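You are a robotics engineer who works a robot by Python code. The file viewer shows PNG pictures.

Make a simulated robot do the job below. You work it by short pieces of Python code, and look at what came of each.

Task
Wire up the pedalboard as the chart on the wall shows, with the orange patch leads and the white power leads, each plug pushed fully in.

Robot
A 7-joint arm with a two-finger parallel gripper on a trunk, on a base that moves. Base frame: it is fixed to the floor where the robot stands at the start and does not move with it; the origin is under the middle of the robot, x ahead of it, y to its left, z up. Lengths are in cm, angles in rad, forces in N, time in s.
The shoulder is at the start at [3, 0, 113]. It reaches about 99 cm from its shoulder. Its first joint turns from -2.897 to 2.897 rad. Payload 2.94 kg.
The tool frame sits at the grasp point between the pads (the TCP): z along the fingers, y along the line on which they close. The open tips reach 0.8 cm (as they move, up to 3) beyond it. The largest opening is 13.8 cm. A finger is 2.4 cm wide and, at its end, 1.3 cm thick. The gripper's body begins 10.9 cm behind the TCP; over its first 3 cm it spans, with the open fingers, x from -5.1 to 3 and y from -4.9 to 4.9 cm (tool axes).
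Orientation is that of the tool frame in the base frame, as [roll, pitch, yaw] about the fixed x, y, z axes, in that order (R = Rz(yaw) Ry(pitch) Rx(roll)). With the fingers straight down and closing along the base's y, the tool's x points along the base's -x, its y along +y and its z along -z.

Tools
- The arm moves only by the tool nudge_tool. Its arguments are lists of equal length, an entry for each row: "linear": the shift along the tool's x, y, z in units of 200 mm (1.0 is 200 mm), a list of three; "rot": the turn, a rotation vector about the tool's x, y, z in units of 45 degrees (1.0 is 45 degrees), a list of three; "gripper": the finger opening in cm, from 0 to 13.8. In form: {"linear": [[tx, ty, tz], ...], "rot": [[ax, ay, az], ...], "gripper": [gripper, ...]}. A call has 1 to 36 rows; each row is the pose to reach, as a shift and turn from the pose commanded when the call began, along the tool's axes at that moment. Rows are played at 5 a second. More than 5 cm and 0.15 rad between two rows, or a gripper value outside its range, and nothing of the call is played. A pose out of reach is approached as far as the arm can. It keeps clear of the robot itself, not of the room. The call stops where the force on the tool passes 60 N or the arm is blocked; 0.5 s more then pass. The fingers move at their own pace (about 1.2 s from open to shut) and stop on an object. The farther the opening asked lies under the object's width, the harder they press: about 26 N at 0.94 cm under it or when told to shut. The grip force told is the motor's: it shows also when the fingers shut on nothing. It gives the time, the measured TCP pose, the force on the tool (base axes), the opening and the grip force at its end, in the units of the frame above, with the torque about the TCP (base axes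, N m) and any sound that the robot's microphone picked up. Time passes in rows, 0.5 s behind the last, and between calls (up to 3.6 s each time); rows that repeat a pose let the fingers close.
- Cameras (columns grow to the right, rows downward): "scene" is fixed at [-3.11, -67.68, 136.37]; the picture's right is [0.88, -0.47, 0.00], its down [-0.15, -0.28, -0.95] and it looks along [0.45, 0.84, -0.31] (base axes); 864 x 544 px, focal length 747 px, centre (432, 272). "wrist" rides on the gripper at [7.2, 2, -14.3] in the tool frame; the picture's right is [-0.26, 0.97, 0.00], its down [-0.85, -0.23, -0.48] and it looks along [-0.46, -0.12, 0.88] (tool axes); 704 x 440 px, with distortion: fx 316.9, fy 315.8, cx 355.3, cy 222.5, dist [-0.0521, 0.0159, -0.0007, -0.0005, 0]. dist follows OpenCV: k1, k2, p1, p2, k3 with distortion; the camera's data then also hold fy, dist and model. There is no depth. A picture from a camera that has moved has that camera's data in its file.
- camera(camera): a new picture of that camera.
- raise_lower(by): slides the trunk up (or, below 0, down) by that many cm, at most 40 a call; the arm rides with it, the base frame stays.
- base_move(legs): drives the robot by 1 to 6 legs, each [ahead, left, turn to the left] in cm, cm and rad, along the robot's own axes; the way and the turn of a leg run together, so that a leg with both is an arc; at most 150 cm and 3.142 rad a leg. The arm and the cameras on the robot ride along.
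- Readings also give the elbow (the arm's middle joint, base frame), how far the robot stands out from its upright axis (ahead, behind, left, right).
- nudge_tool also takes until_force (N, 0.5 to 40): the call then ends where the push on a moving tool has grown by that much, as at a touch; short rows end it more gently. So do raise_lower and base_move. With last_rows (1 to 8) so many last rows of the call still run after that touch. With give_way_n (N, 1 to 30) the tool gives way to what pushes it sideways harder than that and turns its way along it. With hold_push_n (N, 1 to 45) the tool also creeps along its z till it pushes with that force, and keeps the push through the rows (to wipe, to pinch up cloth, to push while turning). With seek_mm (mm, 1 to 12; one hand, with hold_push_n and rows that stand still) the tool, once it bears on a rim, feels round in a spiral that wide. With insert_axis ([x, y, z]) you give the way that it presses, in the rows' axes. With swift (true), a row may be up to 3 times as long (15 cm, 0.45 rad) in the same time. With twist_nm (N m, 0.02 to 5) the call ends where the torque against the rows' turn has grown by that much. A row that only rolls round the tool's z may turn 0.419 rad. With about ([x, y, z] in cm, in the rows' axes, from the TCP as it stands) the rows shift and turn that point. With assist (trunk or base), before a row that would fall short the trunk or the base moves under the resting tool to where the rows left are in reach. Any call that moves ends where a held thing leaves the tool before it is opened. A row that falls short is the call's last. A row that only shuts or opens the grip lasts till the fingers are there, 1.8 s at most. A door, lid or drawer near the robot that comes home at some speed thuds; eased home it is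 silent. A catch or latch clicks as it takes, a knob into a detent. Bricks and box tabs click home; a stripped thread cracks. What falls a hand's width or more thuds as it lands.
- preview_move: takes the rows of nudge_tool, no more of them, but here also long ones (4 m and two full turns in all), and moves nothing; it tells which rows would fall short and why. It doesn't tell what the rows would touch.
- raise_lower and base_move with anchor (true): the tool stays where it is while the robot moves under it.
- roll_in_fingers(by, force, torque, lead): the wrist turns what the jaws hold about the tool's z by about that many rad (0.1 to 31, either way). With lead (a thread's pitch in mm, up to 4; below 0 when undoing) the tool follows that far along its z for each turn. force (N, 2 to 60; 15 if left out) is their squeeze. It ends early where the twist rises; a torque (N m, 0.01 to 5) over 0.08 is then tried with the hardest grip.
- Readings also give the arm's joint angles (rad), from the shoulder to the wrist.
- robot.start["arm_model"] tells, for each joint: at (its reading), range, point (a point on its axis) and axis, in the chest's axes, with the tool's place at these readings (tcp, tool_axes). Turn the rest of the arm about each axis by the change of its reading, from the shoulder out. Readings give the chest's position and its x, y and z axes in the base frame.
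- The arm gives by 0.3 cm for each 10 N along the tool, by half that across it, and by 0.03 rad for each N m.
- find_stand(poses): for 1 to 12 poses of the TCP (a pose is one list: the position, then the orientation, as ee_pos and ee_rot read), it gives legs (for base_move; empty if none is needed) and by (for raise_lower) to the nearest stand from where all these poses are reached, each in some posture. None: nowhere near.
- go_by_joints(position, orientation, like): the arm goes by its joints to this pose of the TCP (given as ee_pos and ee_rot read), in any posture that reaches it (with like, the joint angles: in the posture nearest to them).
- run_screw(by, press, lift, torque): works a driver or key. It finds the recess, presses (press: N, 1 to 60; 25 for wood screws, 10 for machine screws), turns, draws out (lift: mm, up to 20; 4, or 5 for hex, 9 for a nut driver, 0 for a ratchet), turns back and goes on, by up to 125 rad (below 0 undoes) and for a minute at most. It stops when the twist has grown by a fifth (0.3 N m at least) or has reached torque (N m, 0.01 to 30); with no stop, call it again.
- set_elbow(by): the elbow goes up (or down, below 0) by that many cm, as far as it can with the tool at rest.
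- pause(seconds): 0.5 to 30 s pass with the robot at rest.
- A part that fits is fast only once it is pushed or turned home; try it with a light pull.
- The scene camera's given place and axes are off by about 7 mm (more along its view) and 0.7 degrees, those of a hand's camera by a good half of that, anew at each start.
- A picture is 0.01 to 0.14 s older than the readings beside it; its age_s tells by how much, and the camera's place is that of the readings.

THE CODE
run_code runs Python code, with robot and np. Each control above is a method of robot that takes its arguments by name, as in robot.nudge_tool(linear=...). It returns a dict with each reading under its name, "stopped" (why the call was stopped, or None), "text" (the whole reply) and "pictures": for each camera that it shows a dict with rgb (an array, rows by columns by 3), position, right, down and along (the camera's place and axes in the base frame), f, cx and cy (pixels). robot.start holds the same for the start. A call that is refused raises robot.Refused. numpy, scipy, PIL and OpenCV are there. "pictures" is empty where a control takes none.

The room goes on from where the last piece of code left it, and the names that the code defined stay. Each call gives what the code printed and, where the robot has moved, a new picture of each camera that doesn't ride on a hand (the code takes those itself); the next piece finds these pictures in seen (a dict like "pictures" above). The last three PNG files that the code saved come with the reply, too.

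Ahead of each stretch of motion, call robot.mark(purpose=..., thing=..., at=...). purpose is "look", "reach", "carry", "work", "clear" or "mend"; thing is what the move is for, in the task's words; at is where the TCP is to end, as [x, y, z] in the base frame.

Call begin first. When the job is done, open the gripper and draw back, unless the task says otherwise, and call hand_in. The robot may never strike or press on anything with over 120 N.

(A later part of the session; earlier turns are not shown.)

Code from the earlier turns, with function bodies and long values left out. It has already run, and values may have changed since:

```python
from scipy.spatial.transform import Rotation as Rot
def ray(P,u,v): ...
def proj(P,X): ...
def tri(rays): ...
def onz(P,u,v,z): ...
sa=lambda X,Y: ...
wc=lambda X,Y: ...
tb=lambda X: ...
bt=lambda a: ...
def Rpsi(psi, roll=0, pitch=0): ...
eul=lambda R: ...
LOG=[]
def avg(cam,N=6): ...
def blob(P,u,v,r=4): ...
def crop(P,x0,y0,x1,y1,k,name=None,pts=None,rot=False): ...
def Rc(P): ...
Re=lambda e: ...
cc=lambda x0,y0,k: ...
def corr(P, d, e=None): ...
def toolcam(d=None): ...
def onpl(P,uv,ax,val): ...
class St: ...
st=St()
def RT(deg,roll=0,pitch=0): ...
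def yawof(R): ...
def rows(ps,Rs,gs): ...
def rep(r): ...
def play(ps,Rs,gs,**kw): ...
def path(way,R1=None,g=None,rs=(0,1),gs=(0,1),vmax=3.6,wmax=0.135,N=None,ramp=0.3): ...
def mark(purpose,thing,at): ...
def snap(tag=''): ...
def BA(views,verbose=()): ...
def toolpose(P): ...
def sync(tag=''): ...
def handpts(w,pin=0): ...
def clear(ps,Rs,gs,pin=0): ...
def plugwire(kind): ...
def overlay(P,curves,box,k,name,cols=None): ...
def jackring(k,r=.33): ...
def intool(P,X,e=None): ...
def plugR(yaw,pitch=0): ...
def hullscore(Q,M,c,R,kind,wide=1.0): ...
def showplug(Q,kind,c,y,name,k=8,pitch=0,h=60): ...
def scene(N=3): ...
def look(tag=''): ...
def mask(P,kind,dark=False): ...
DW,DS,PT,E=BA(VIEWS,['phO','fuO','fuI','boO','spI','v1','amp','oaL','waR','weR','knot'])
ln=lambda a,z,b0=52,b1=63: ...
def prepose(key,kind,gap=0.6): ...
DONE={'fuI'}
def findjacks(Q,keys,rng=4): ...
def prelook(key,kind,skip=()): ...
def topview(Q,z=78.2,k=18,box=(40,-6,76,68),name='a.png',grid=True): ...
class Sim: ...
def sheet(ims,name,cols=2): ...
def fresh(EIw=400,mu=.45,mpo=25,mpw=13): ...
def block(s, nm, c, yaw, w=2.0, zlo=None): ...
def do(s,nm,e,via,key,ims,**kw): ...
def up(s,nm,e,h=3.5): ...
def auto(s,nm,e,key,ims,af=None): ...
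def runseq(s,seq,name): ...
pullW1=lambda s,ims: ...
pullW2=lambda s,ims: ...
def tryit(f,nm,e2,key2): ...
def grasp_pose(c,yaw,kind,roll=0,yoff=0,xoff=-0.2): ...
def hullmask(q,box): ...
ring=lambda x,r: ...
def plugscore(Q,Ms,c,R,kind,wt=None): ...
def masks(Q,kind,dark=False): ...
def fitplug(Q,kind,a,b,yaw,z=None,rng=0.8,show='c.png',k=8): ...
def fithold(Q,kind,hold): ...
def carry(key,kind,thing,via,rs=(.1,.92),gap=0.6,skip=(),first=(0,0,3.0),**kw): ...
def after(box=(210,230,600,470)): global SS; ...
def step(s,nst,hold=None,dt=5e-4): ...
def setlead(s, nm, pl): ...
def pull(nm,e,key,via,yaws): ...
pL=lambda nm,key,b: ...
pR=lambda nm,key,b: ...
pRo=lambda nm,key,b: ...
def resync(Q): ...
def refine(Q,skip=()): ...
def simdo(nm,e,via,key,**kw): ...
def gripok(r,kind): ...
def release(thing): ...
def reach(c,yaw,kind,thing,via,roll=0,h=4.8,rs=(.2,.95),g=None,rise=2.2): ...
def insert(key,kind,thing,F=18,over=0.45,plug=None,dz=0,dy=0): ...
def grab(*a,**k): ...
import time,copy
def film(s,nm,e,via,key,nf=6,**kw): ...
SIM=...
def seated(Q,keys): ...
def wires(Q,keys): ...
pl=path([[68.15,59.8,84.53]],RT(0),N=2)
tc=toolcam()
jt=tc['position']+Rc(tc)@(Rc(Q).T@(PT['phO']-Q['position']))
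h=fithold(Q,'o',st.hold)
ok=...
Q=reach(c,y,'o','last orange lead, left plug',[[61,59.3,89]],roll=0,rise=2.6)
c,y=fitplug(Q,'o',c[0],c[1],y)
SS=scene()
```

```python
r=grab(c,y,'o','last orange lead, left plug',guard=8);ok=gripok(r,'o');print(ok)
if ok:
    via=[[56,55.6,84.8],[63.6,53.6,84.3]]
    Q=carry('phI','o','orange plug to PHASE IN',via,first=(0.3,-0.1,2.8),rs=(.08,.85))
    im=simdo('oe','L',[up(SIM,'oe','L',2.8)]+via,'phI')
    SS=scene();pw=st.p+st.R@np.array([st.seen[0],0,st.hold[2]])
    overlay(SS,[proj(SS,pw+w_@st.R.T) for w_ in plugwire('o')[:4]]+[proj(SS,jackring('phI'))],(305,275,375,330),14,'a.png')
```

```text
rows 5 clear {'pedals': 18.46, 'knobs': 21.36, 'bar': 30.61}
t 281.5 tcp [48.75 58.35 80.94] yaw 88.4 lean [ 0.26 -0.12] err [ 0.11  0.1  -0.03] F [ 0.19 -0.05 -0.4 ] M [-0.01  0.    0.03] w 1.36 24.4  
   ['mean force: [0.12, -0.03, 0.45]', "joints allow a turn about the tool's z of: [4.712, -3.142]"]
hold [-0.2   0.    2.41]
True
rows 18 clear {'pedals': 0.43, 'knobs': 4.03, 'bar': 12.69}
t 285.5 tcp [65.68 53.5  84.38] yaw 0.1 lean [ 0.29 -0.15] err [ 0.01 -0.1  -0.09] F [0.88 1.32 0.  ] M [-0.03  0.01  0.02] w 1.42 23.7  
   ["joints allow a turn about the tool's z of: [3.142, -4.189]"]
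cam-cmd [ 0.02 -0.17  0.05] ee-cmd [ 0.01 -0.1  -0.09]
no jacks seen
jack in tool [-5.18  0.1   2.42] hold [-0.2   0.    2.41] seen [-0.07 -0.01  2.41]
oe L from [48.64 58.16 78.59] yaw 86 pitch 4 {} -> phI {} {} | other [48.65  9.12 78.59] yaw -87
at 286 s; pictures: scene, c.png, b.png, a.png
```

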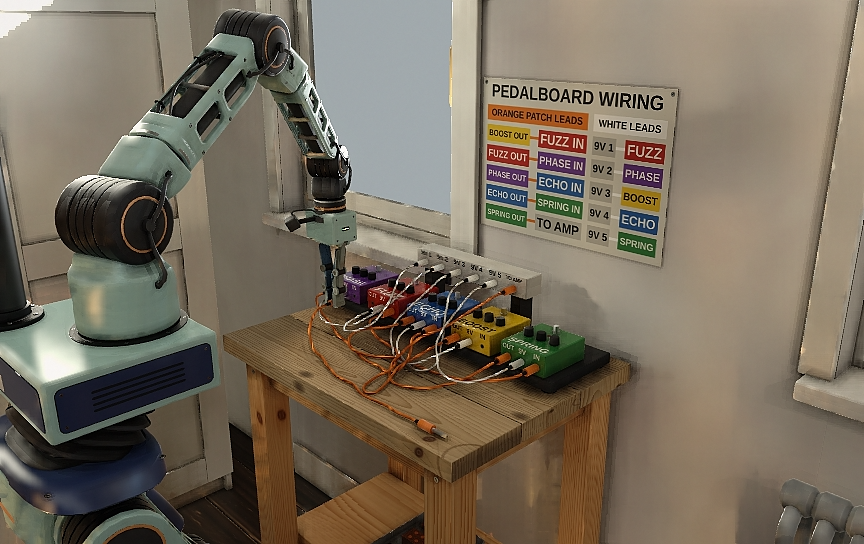

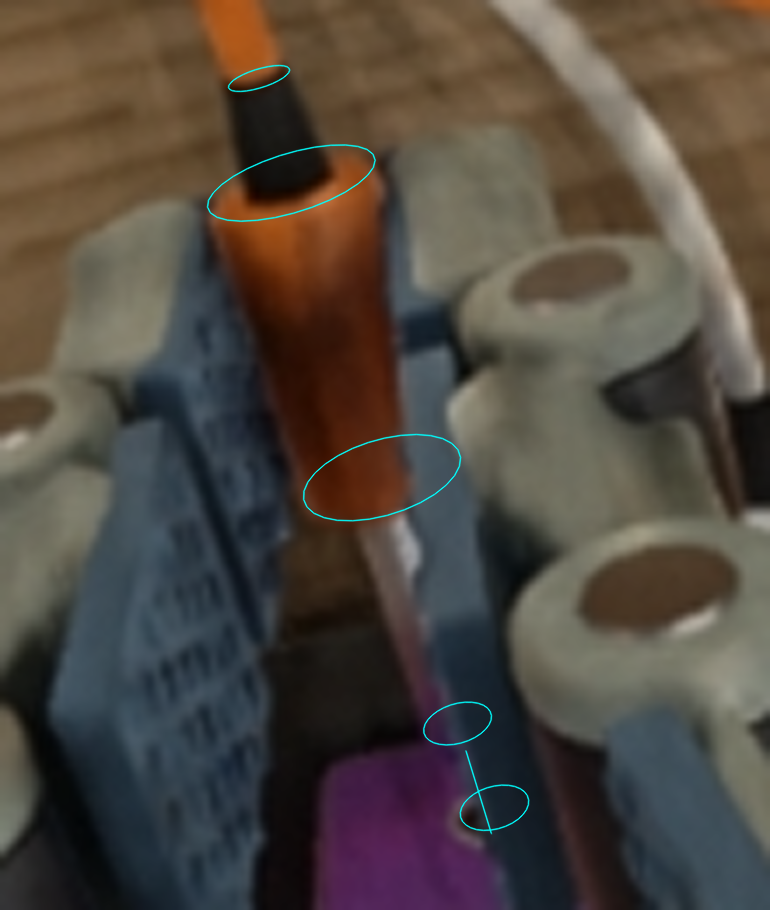

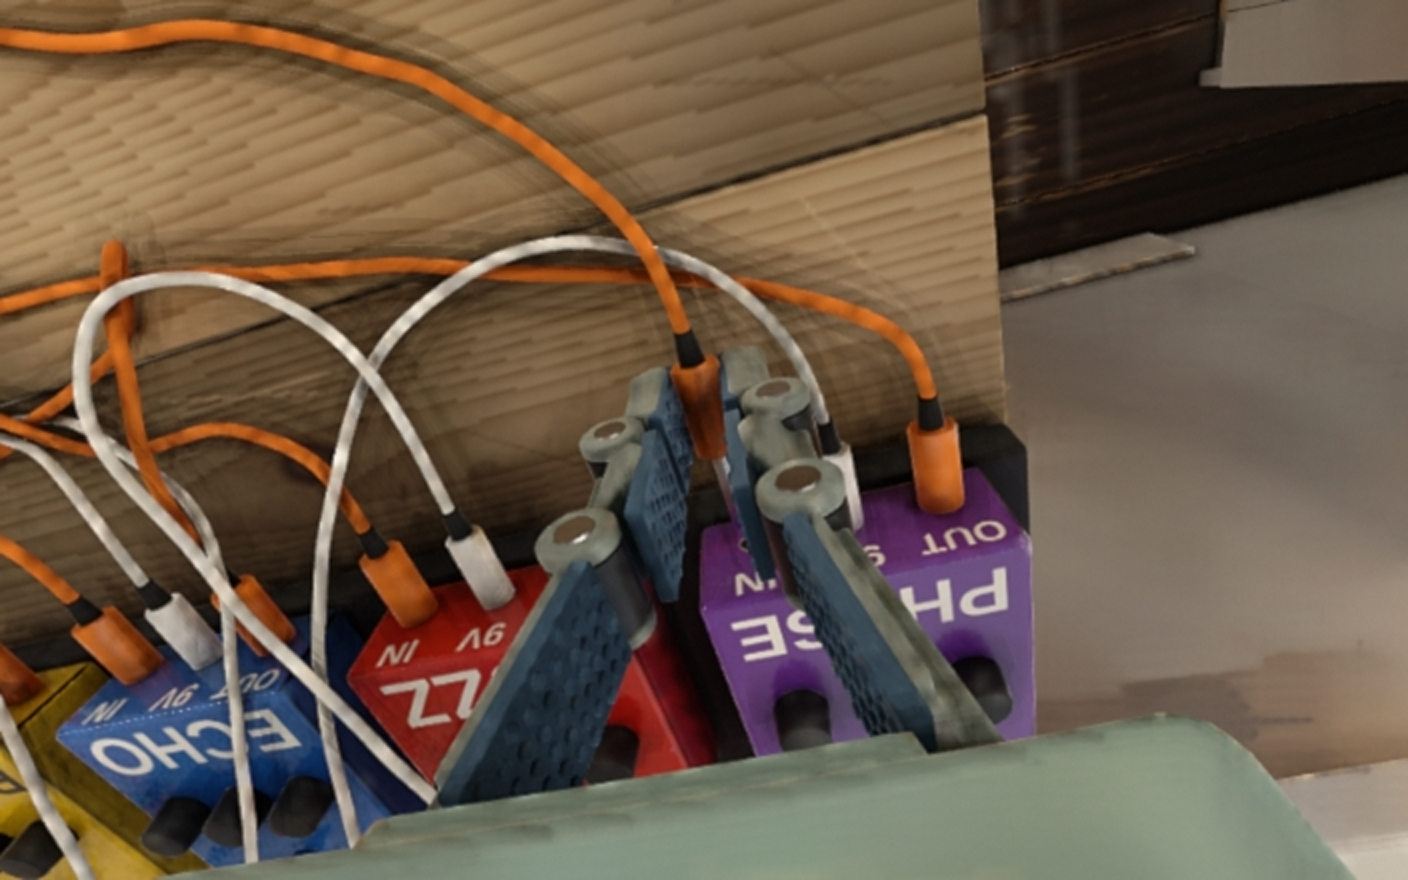

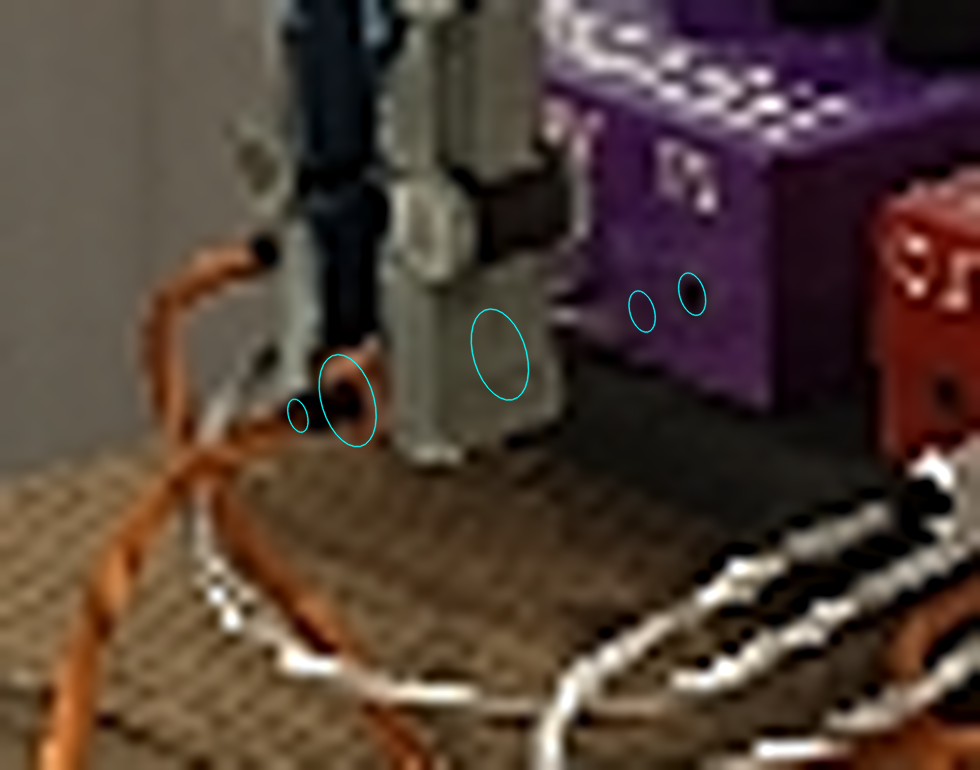

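```python
from scipy.ndimage import map_coordinates
tc=toolcam()
def prof(P,y=-0.1):
    xs=np.arange(3.5,-3.5,-0.02);uv=proj(tc,np.c_[xs,xs*0+y,xs*0+2.0]);I=P['rgb'].astype(float)
    out=0
    for du in(-1,0,1):out=out+np.stack([map_coordinates(I[...,k],[uv[:,1],uv[:,0]+du],order=1) for k in range(3)],1)/3
    return xs,out
def edge(xs,v,lo,hi):
    m=(xs>=lo)&(xs<=hi);d=np.abs(np.gradient(v))[m];w=np.maximum(d-0.5*d.max(),0);return (xs[m]*w).sum()/w.sum()
for P in LOG:
    t=P.get('tag','')
    if t in('pre fuI','pre boO','pre ecO','pre ecI','pre spO','pre spI','pre amp','pre phO','pre phI','stuck','level'):
        xs,v=prof(P,-0.05);R_=v[:,0];e1=edge(xs,R_,1.7,2.9);e2=edge(xs,R_,0.8,1.7)
        xs,v=prof(P,-0.3);s_=(v[:,0]-v[:,1])/(v[:,0]+20);e3=edge(xs,s_,-2.3,-0.9)
        print(t,'%.2f %.2f %.2f  len %.3f %.3f'%(e1,e2,e3,e1-e3,e2-e3))
print(seated(Q,['phO','fu9','fuI','ecI','ec9']))
overlay(Q,wires(Q,['phO','ph9','fu9','fuI']),(160,190,520,330),4,'a.png')
```

```text
pre fuI 2.40 1.37 -1.57  len 3.968 2.940
pre boO 2.39 1.37 -1.55  len 3.946 2.921
pre ecO 2.17 1.14 -1.84  len 4.012 2.979
pre ecI 2.23 1.20 -1.80  len 4.031 2.999
pre spO 2.22 1.18 -1.79  len 4.004 2.968
pre spI 2.30 1.27 -1.67  len 3.974 2.947
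pre amp 1.96 0.92 -2.10  len 4.061 3.026
pre phO 2.39 1.36 -1.67  len 4.057 3.028
stuck 2.39 1.36 -1.70  len 4.083 3.054
stuck 2.39 1.36 -1.69  len 4.082 3.051
level 2.36 1.34 -1.71  len 4.070 3.049
pre phI 2.35 1.32 -1.66  len 4.013 2.985
{'phO': [0.04, -0.03], 'fu9': [0.01, 0.0], 'fuI': [-0.05, 0.01], 'ecI': [-0.06, 0.03], 'ec9': [0.0, 0.05]}
at 286 s; pictures: a.png
```

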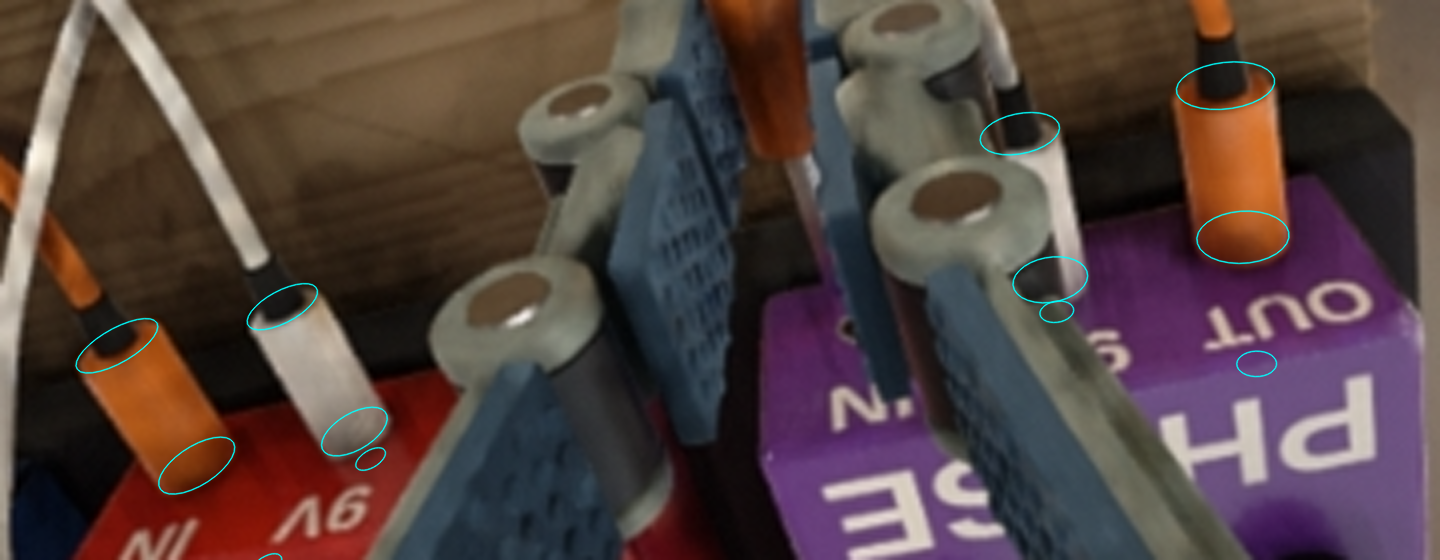

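```python
st.tilt=Rot.from_euler('y',1.3,degrees=True).as_matrix()
try: ok=insert('phI','o','orange plug into PHASE IN',plug=[-0.08,0,2.41],dz=0.02)
finally: st.tilt=np.eye(3)
print(ok);after()
```

```text
travel 3.76 gap 0.76 side [0.   0.1  0.03]
t 288.1 tcp [69.35 53.61 84.48] yaw -0.3 lean [-1.95 -0.25] err [-0.54  0.01 -0.01] F [-11.25  -0.97   1.1 ] M [-0.04  0.13  0.  ] w 1.32 24.0  
   ["joints allow a turn about the tool's z of: [3.142, -4.014]", 'heard: snap']
past home by -0.09
t 288.8 tcp [69.34 53.61 84.43] yaw -0.3 lean [-1.2  -0.09] err [ 0.19  0.01 -0.06] F [ 3.94 -0.76 -0.4 ] M [-0.03 -0.04 -0.02] w 1.32 24.1  
   ["joints allow a turn about the tool's z of: [3.142, -4.014]"]
True
at 289 s; pictures: scene, c.png, a.png, b.png
```

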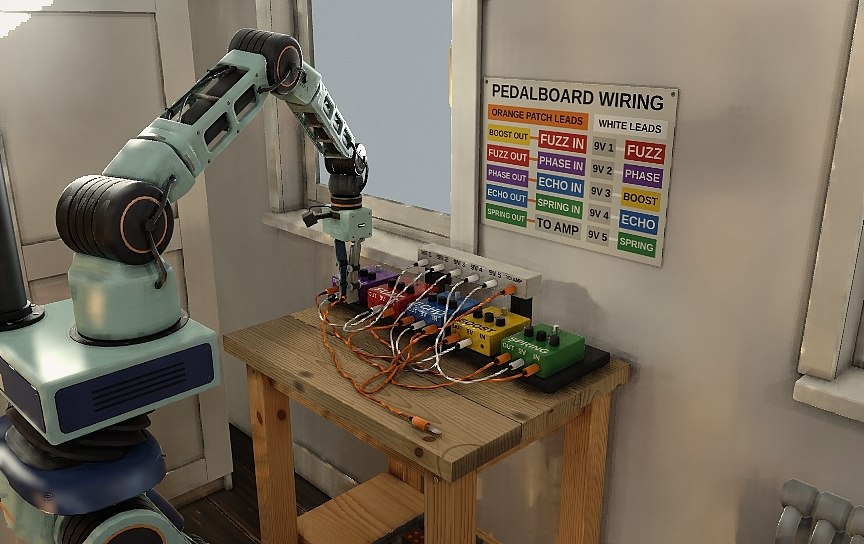

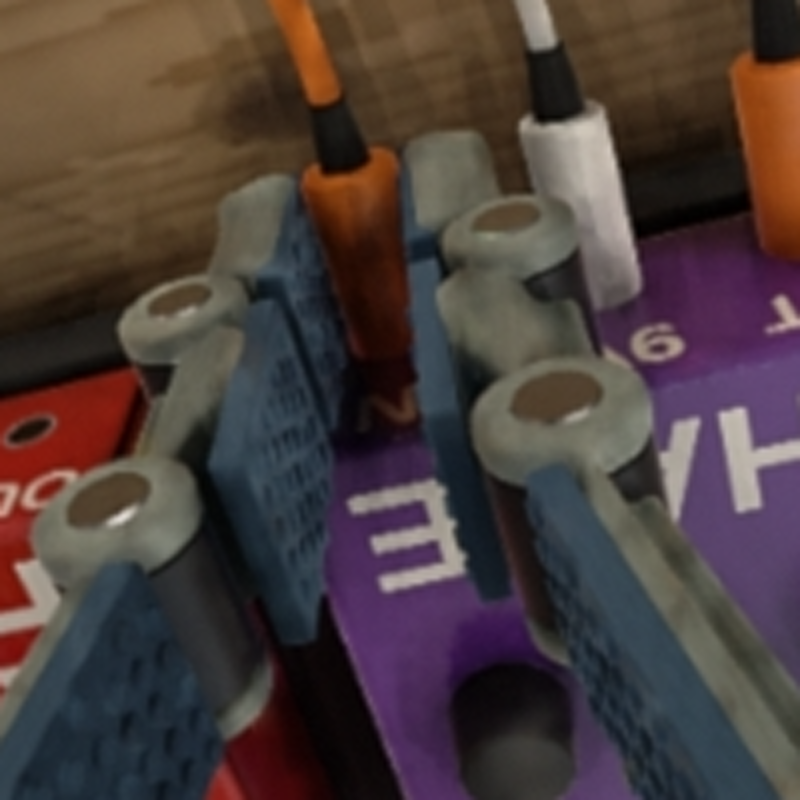

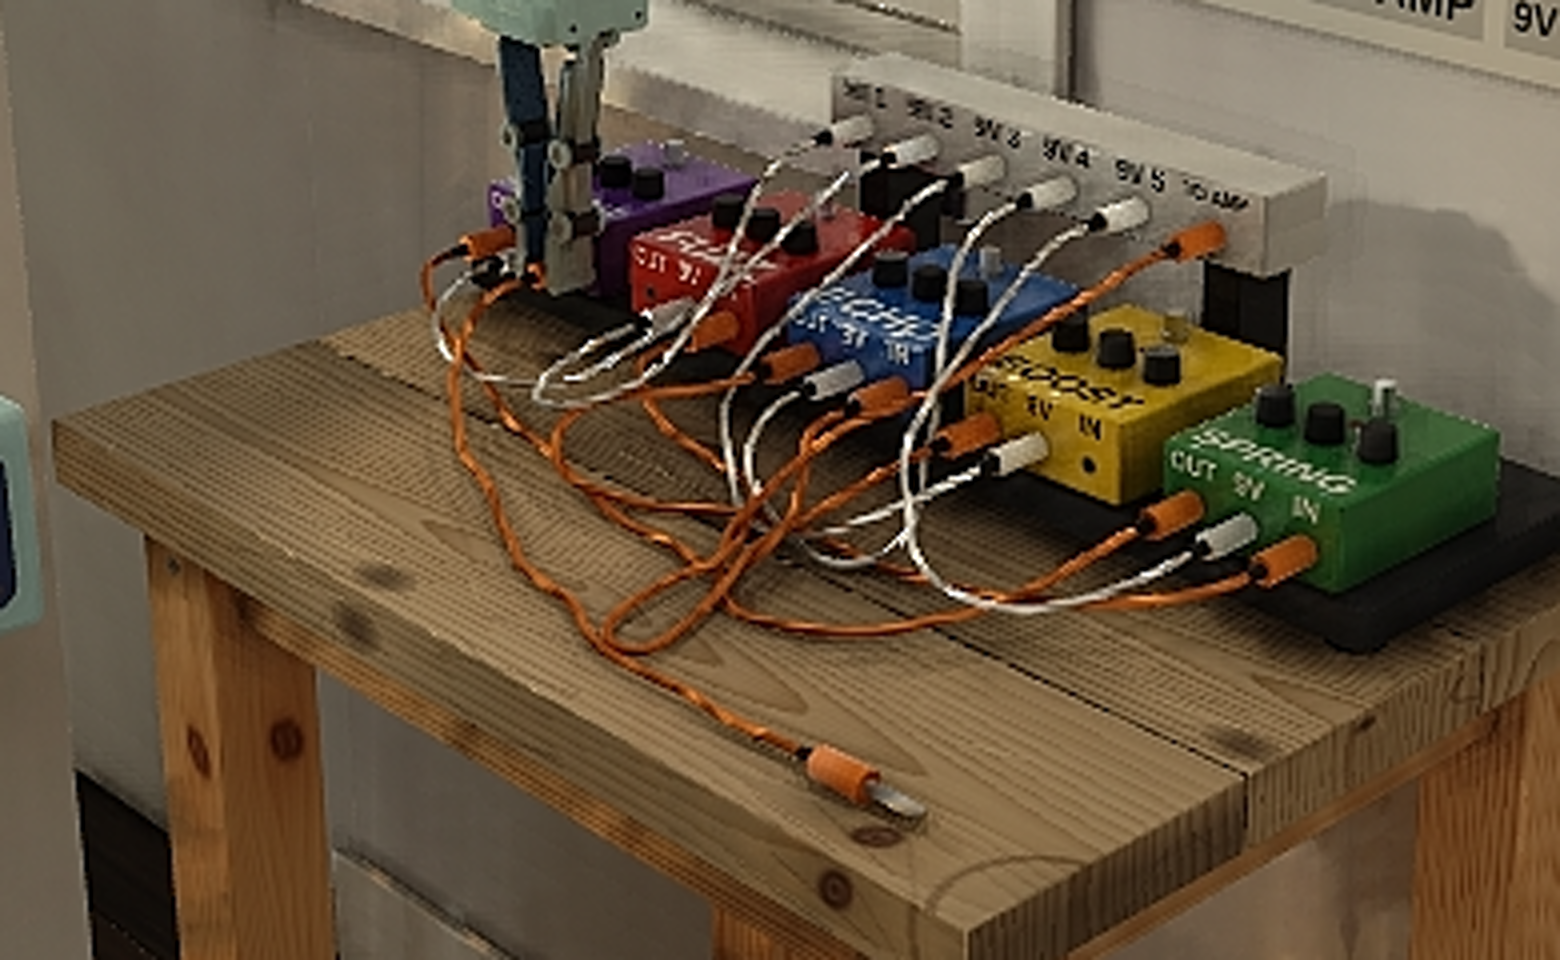

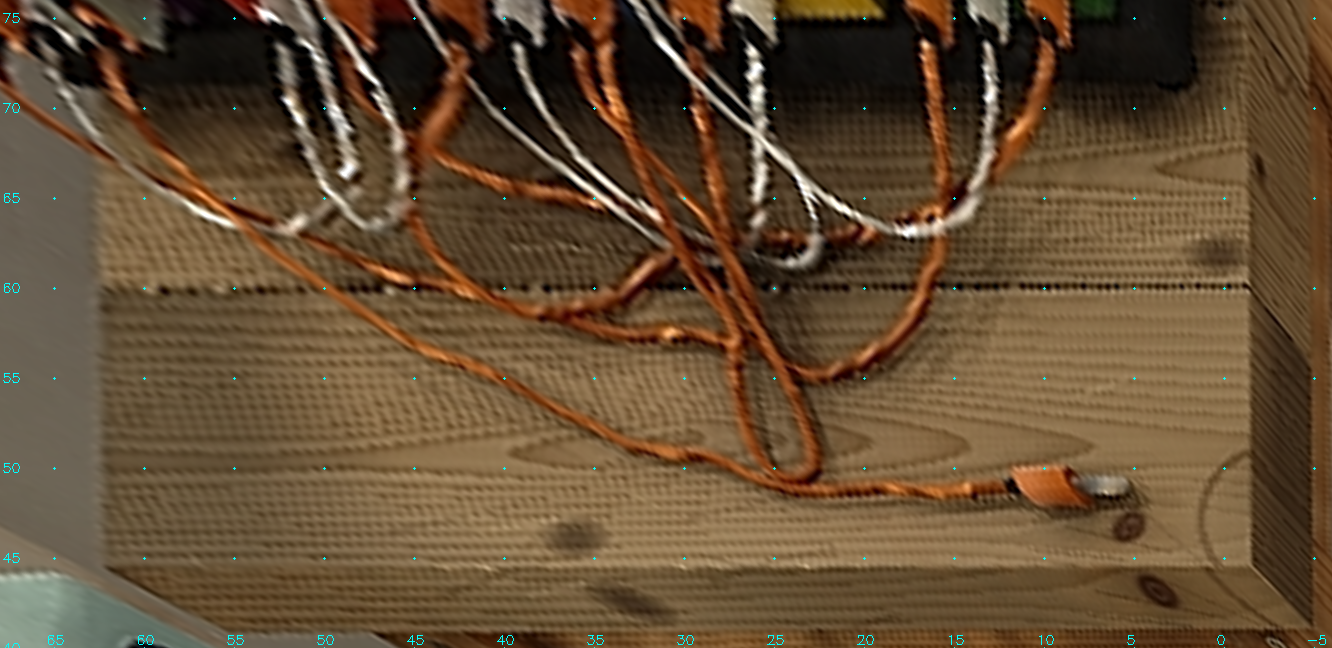

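```python
c,y=fitplug(SS,'o',48.6,9.2,-88,show=None);y=(y-88)/2
release('orange plug in PHASE IN')
Q=reach(c,y,'o','last orange lead, right plug',[[64,50,90.5],[51.5,20,90.5]],roll=0,rise=2.6)
c,y=fitplug(Q,'o',c[0],c[1],y)
sC=copy.deepcopy(SIM);viaC=[[50,22,89],[56,38,92],[63.3,47.4,86]]
sheet(film(sC,'oe','R',[up(sC,'oe','R')+[-.4,.4,0]]+viaC,'fuO',nf=7,rs=(.1,.85)),'a.png',4)
```

```text
plug [48.59  9.39 78.56] yaw -94.8 score 33
t 289.4 tcp [69.24 53.63 84.47] yaw -0.4 lean [-1.37  0.27] err [-0.03  0.06 -0.02] F [ 0.64 -0.69  0.  ] M [ 0.   -0.03  0.01] w 1.95 0.0  
   ["joints allow a turn about the tool's z of: [3.142, -4.014]"]
rows 22 clear {'pedals': 0.28, 'knobs': 3.51, 'bar': 9.07}
t 294.1 tcp [48.51  9.77 85.63] yaw -91.5 lean [-0.14  0.23] err [-0.08  0.18 -0.14] F [ 0.78 -0.94  0.6 ] M [0.01 0.03 0.  ] w 1.95 0.1  
   ["joints allow a turn about the tool's z of: [2.967, -5.061]"]
cam-cmd [-0.25  0.11 -0.09] ee-cmd [-0.08  0.18 -0.14]
no jacks seen
plug [48.48  9.14 78.56] yaw -92.0 score 319
at 294 s; pictures: scene, b.png, c.png, a.png
```

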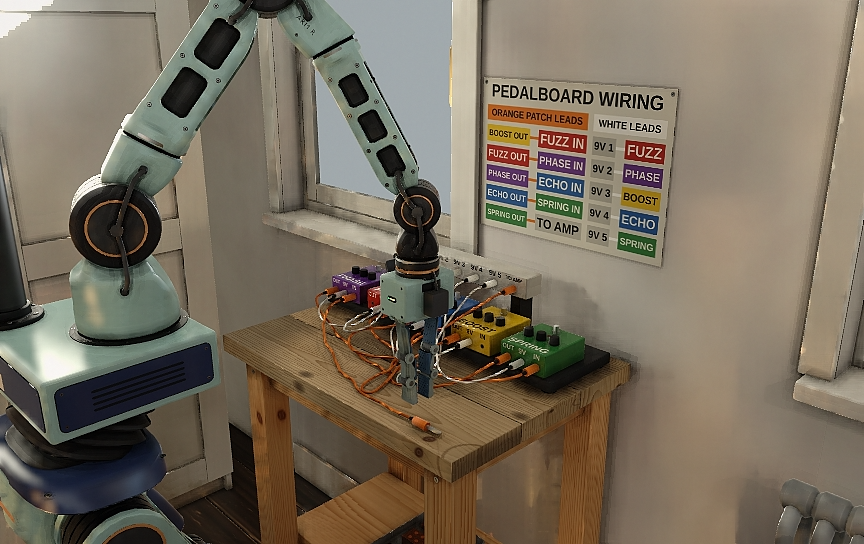

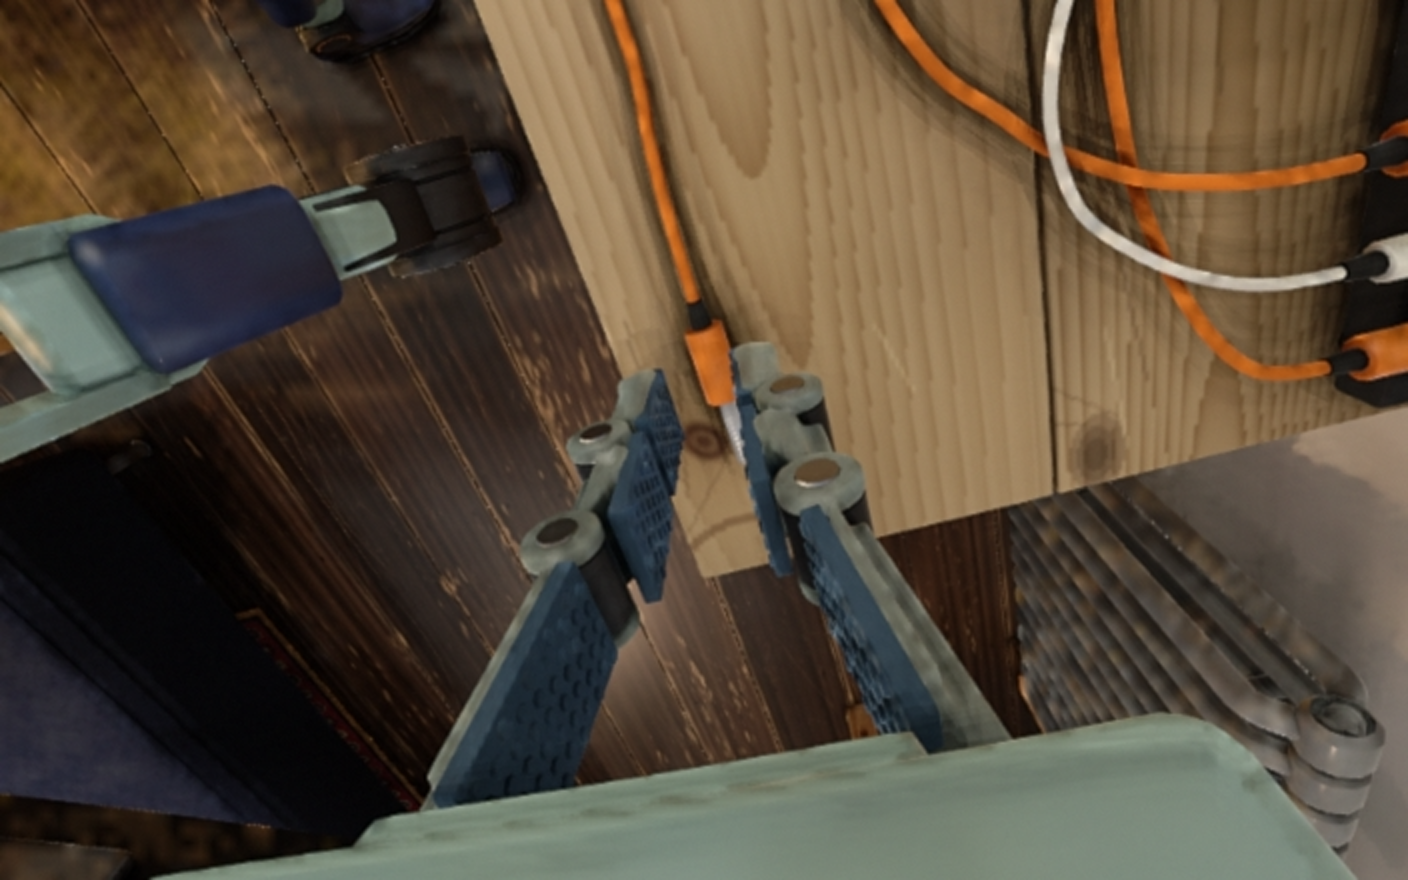

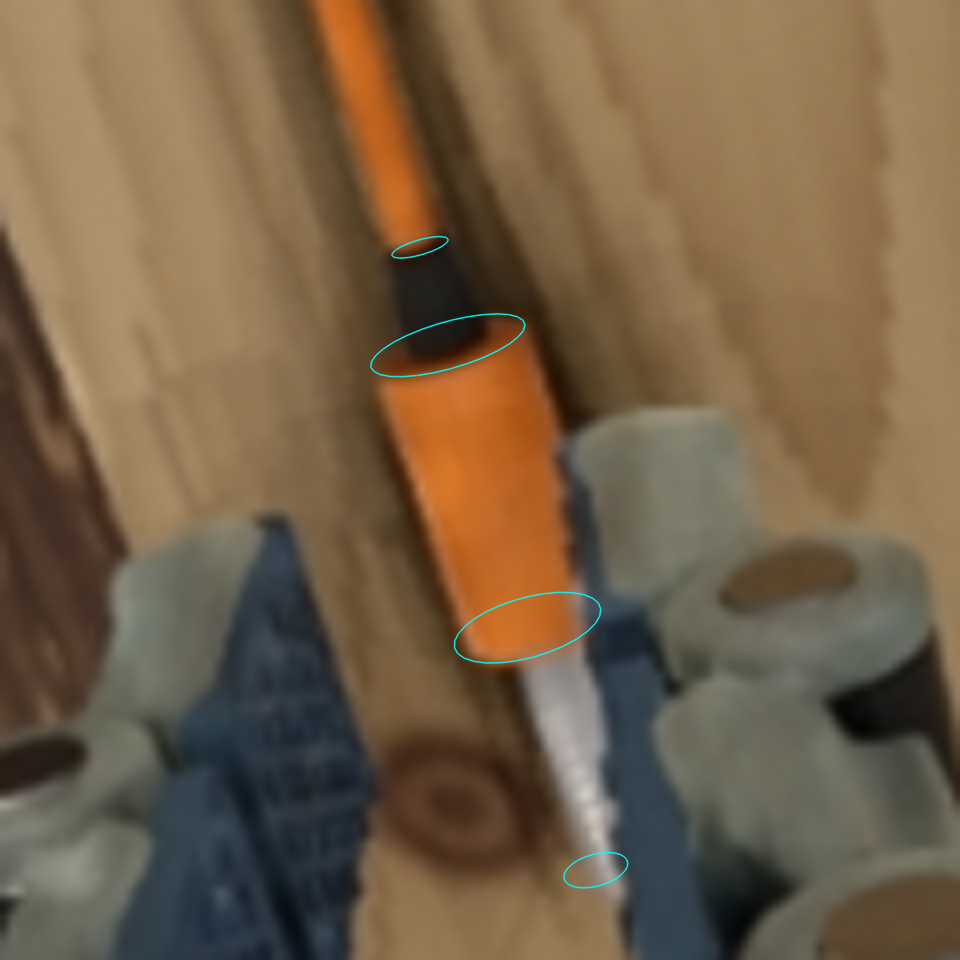

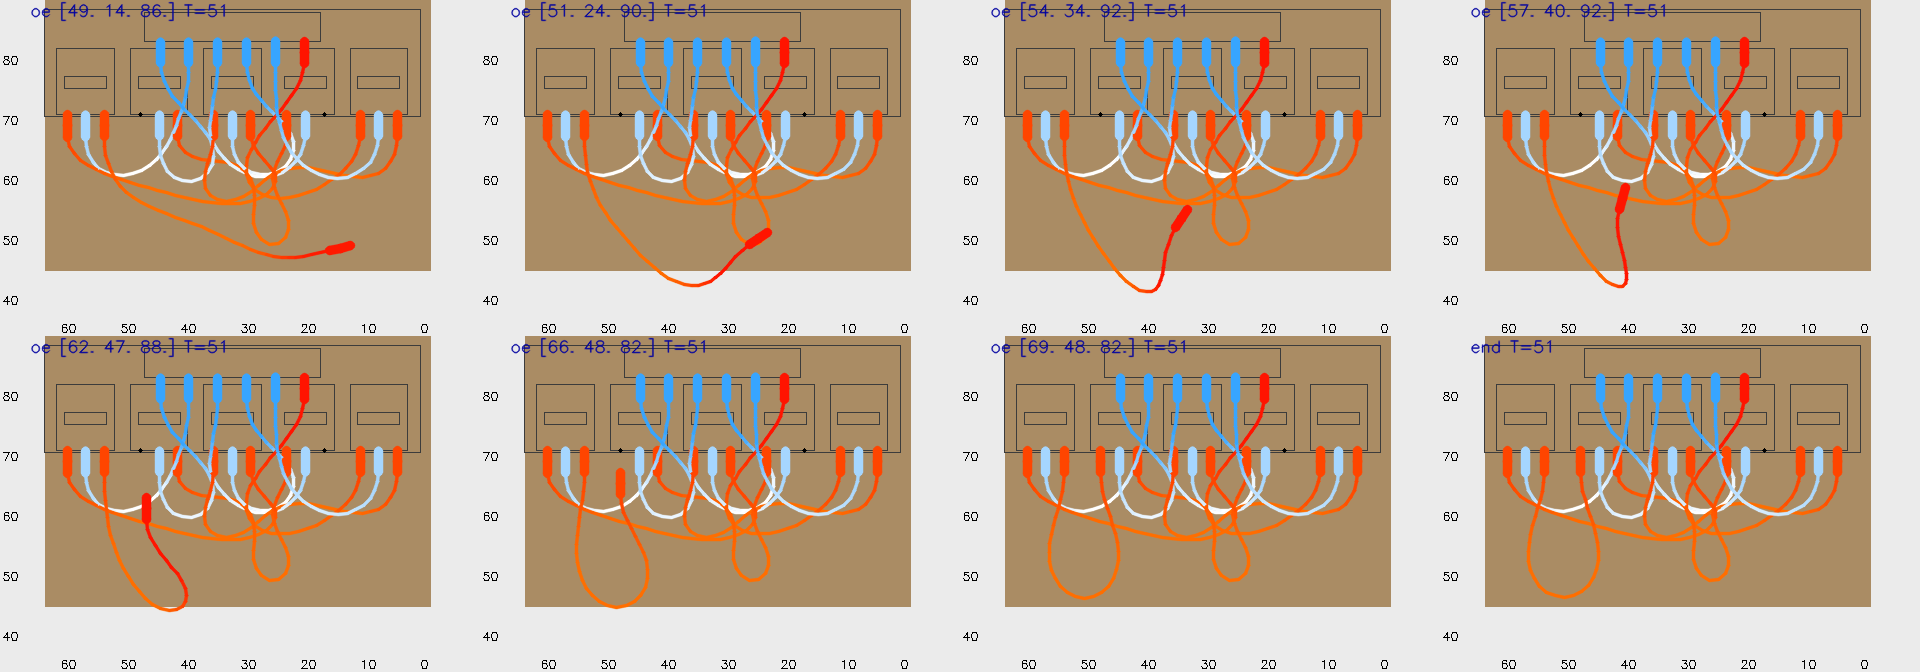

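```python
r=grab(c+[0.04,0,0],y,'o','last orange lead, right plug',guard=8);ok=gripok(r,'o');print(ok)
if ok:
    Q=carry('fuO','o','orange plug to FUZZ OUT',[[50,22,89],[56,38,91.5],[63.3,47.6,86]],first=(-0.4,0.4,3.3),rs=(.1,.85))
    SIM=sC
    xs,v=prof(Q,-0.05);e1=edge(xs,v[:,0],1.7,2.9);xs,v=prof(Q,-0.3);e3=edge(xs,(v[:,0]-v[:,1])/(v[:,0]+20),-2.3,-0.9)
    pitch=((e1-e3)-(3.96+(2.39-e1)*0.25))/0.027;print('e1 %.2f len %.3f pitch %.1f'%(e1,e1-e3,pitch))
    print(seated(Q,['phI','ph9','phO','ecI','ec9']))
    SS=scene();crop(SS,210,230,600,470,4,'a.png')
```

```text
rows 5 clear {'pedals': 18.59, 'knobs': 21.38, 'bar': 30.0}
t 297.4 tcp [48.58  9.39 80.88] yaw -92.0 lean [ 0.15 -0.06] err [ 0.05  0.05 -0.09] F [ 0.29 -0.08 -0.4 ] M [-0.01 -0.02 -0.04] w 1.38 24.4  
   ['mean force: [-0.23, -0.01, 0.06]', "joints allow a turn about the tool's z of: [2.967, -5.061]"]
hold [-0.2  0.   2.4]
True
rows 22 clear {'pedals': 0.42, 'knobs': 4.02, 'bar': 12.6}
t 302.2 tcp [65.82 47.53 84.56] yaw 0.0 lean [-0.06 -0.03] err [ 0.13 -0.06  0.09] F [ 0.96 -0.68 -1.  ] M [-0.01  0.   -0.02] w 1.38 24.2  
   ["joints allow a turn about the tool's z of: [3.316, -4.014]"]
cam-cmd [ 0.13 -0.03  0.13] ee-cmd [ 0.13 -0.06  0.09]
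no jacks seen
jack in tool [-5.11  0.03  2.48] hold [-0.2  0.   2.4] seen [-0.14  0.01  2.4 ]
e1 2.26 len 3.970 pitch -0.8
{'phI': [-0.1, -0.02], 'ph9': [0.01, -0.06], 'phO': [-0.03, -0.11], 'ecI': [-0.11, -0.04], 'ec9': [-0.04, -0.02]}
at 302 s; pictures: scene, c.png, b.png, a.png
```

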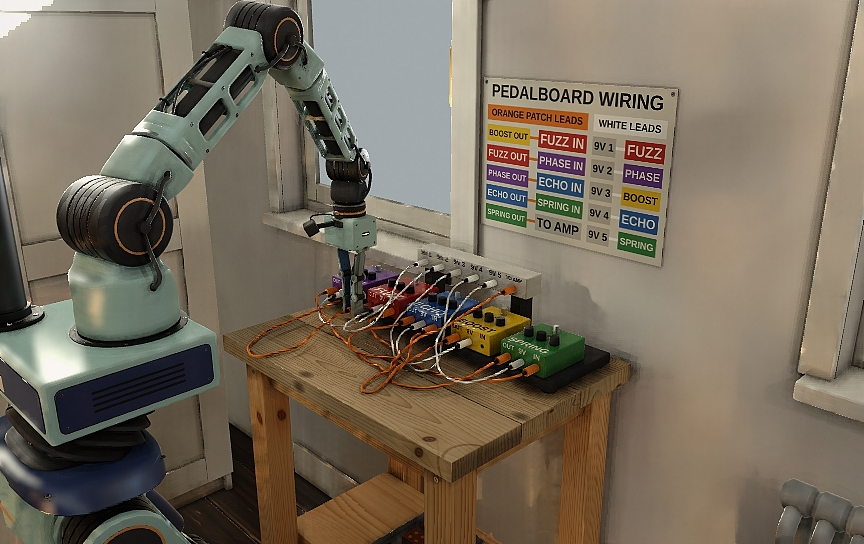

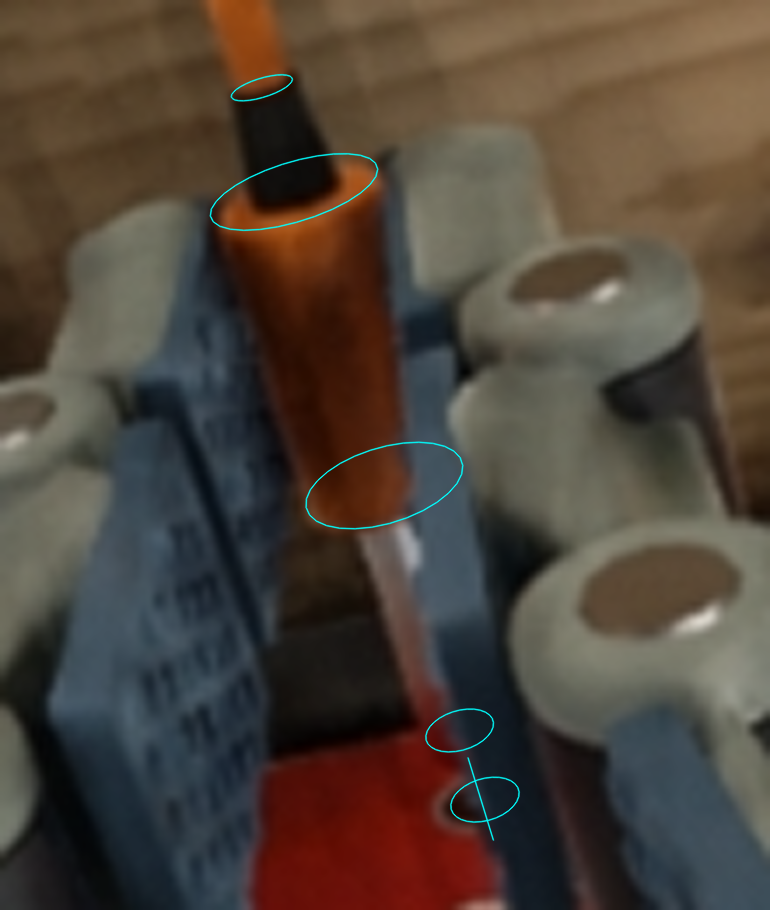

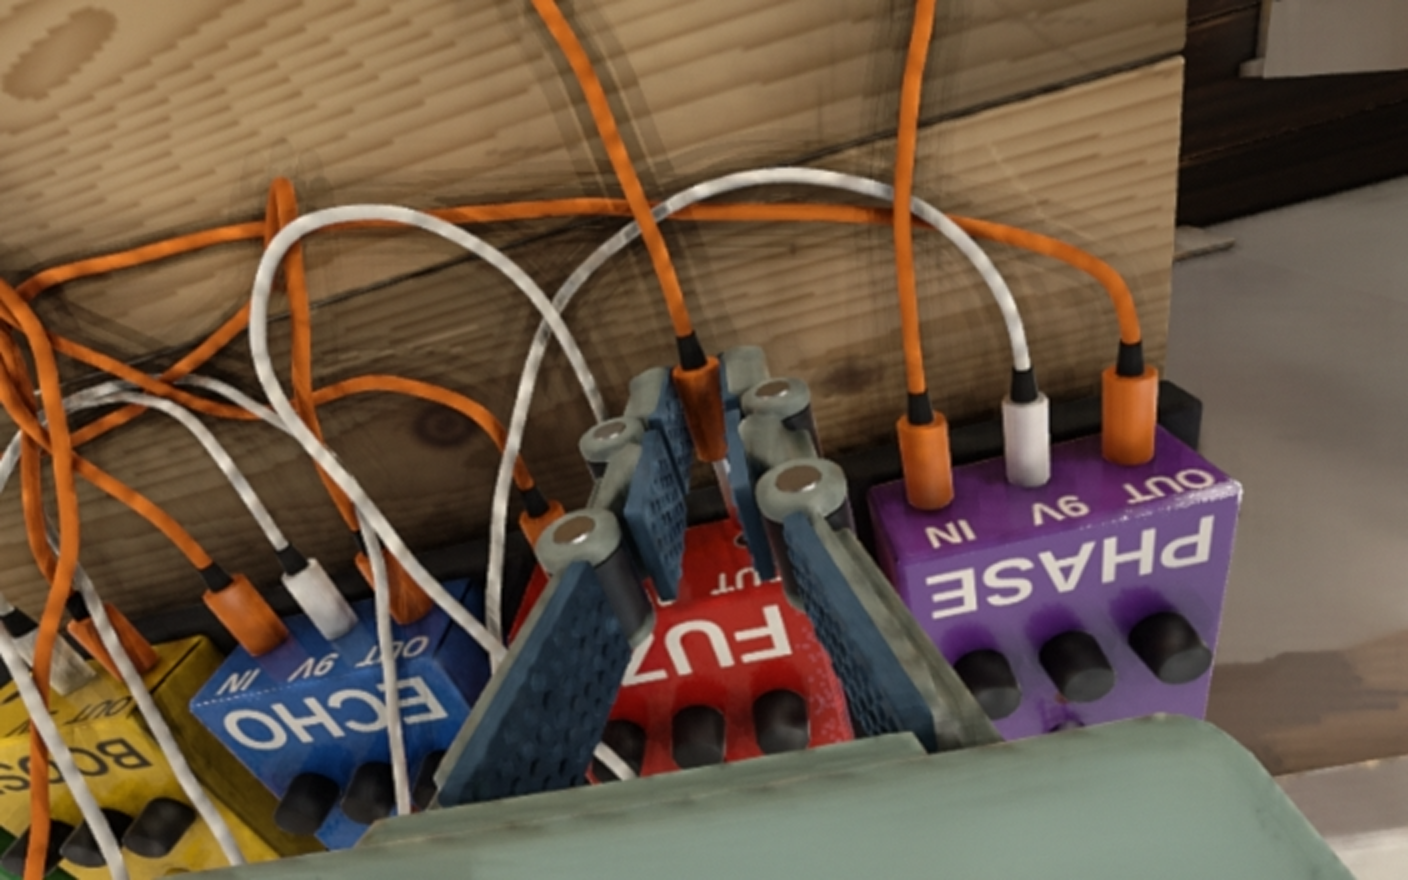

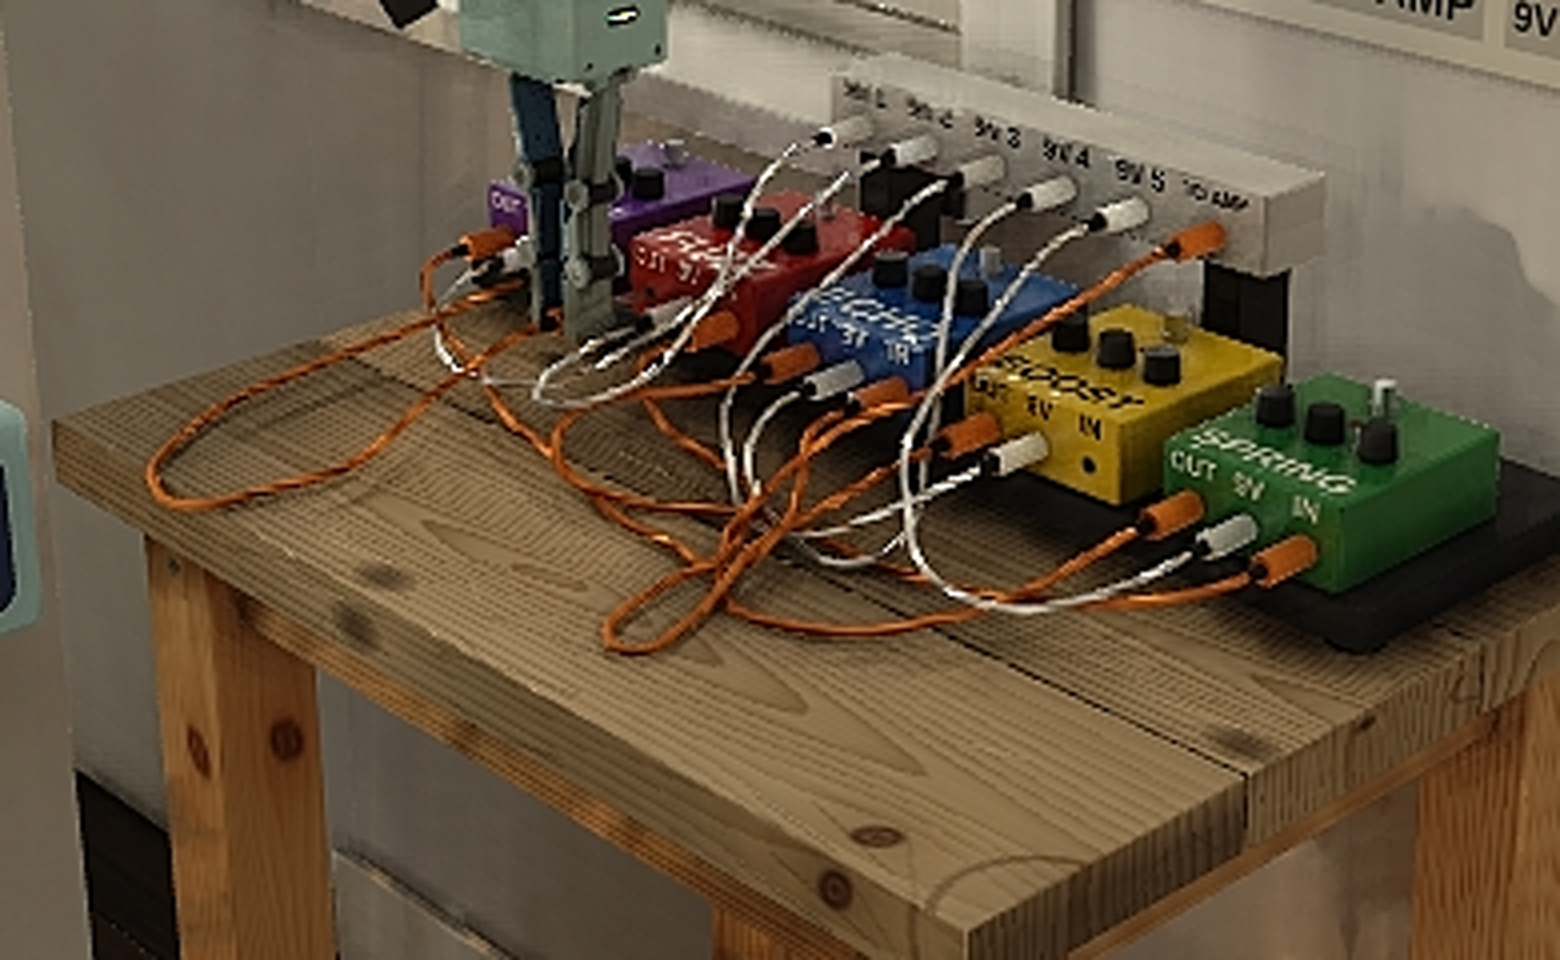

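```python
print(insert('fuO','o','orange plug into FUZZ OUT',dy=-0.04)); after();print(len(DONE),sorted(DONE))
```

```text
travel 3.58 gap 0.58 side [-0.   -0.01 -0.08]
t 304.5 tcp [69.33 47.58 84.44] yaw 0.1 lean [-0.52  0.02] err [-0.48  0.04 -0.03] F [-9.46  1.03  3.1 ] M [0.06 0.14 0.05] w 1.38 24.1  
   ["joints allow a turn about the tool's z of: [3.316, -4.014]", 'heard: snap']
past home by -0.03
t 305.2 tcp [69.29 47.57 84.4 ] yaw 0.1 lean [0.23 0.21] err [ 0.19  0.03 -0.07] F [ 3.64  2.32 -0.4 ] M [ 0.01 -0.05  0.06] w 1.38 24.2  
   ["joints allow a turn about the tool's z of: [3.316, -4.014]"]
True
20 ['amp', 'bo9', 'boO', 'ec9', 'ecI', 'ecO', 'fu9', 'fuI', 'fuO', 'ph9', 'phI', 'phO', 'sp9', 'spI', 'spO', 'v1', 'v2', 'v3', 'v4', 'v5']
at 305 s; pictures: scene, c.png, a.png, b.png
```

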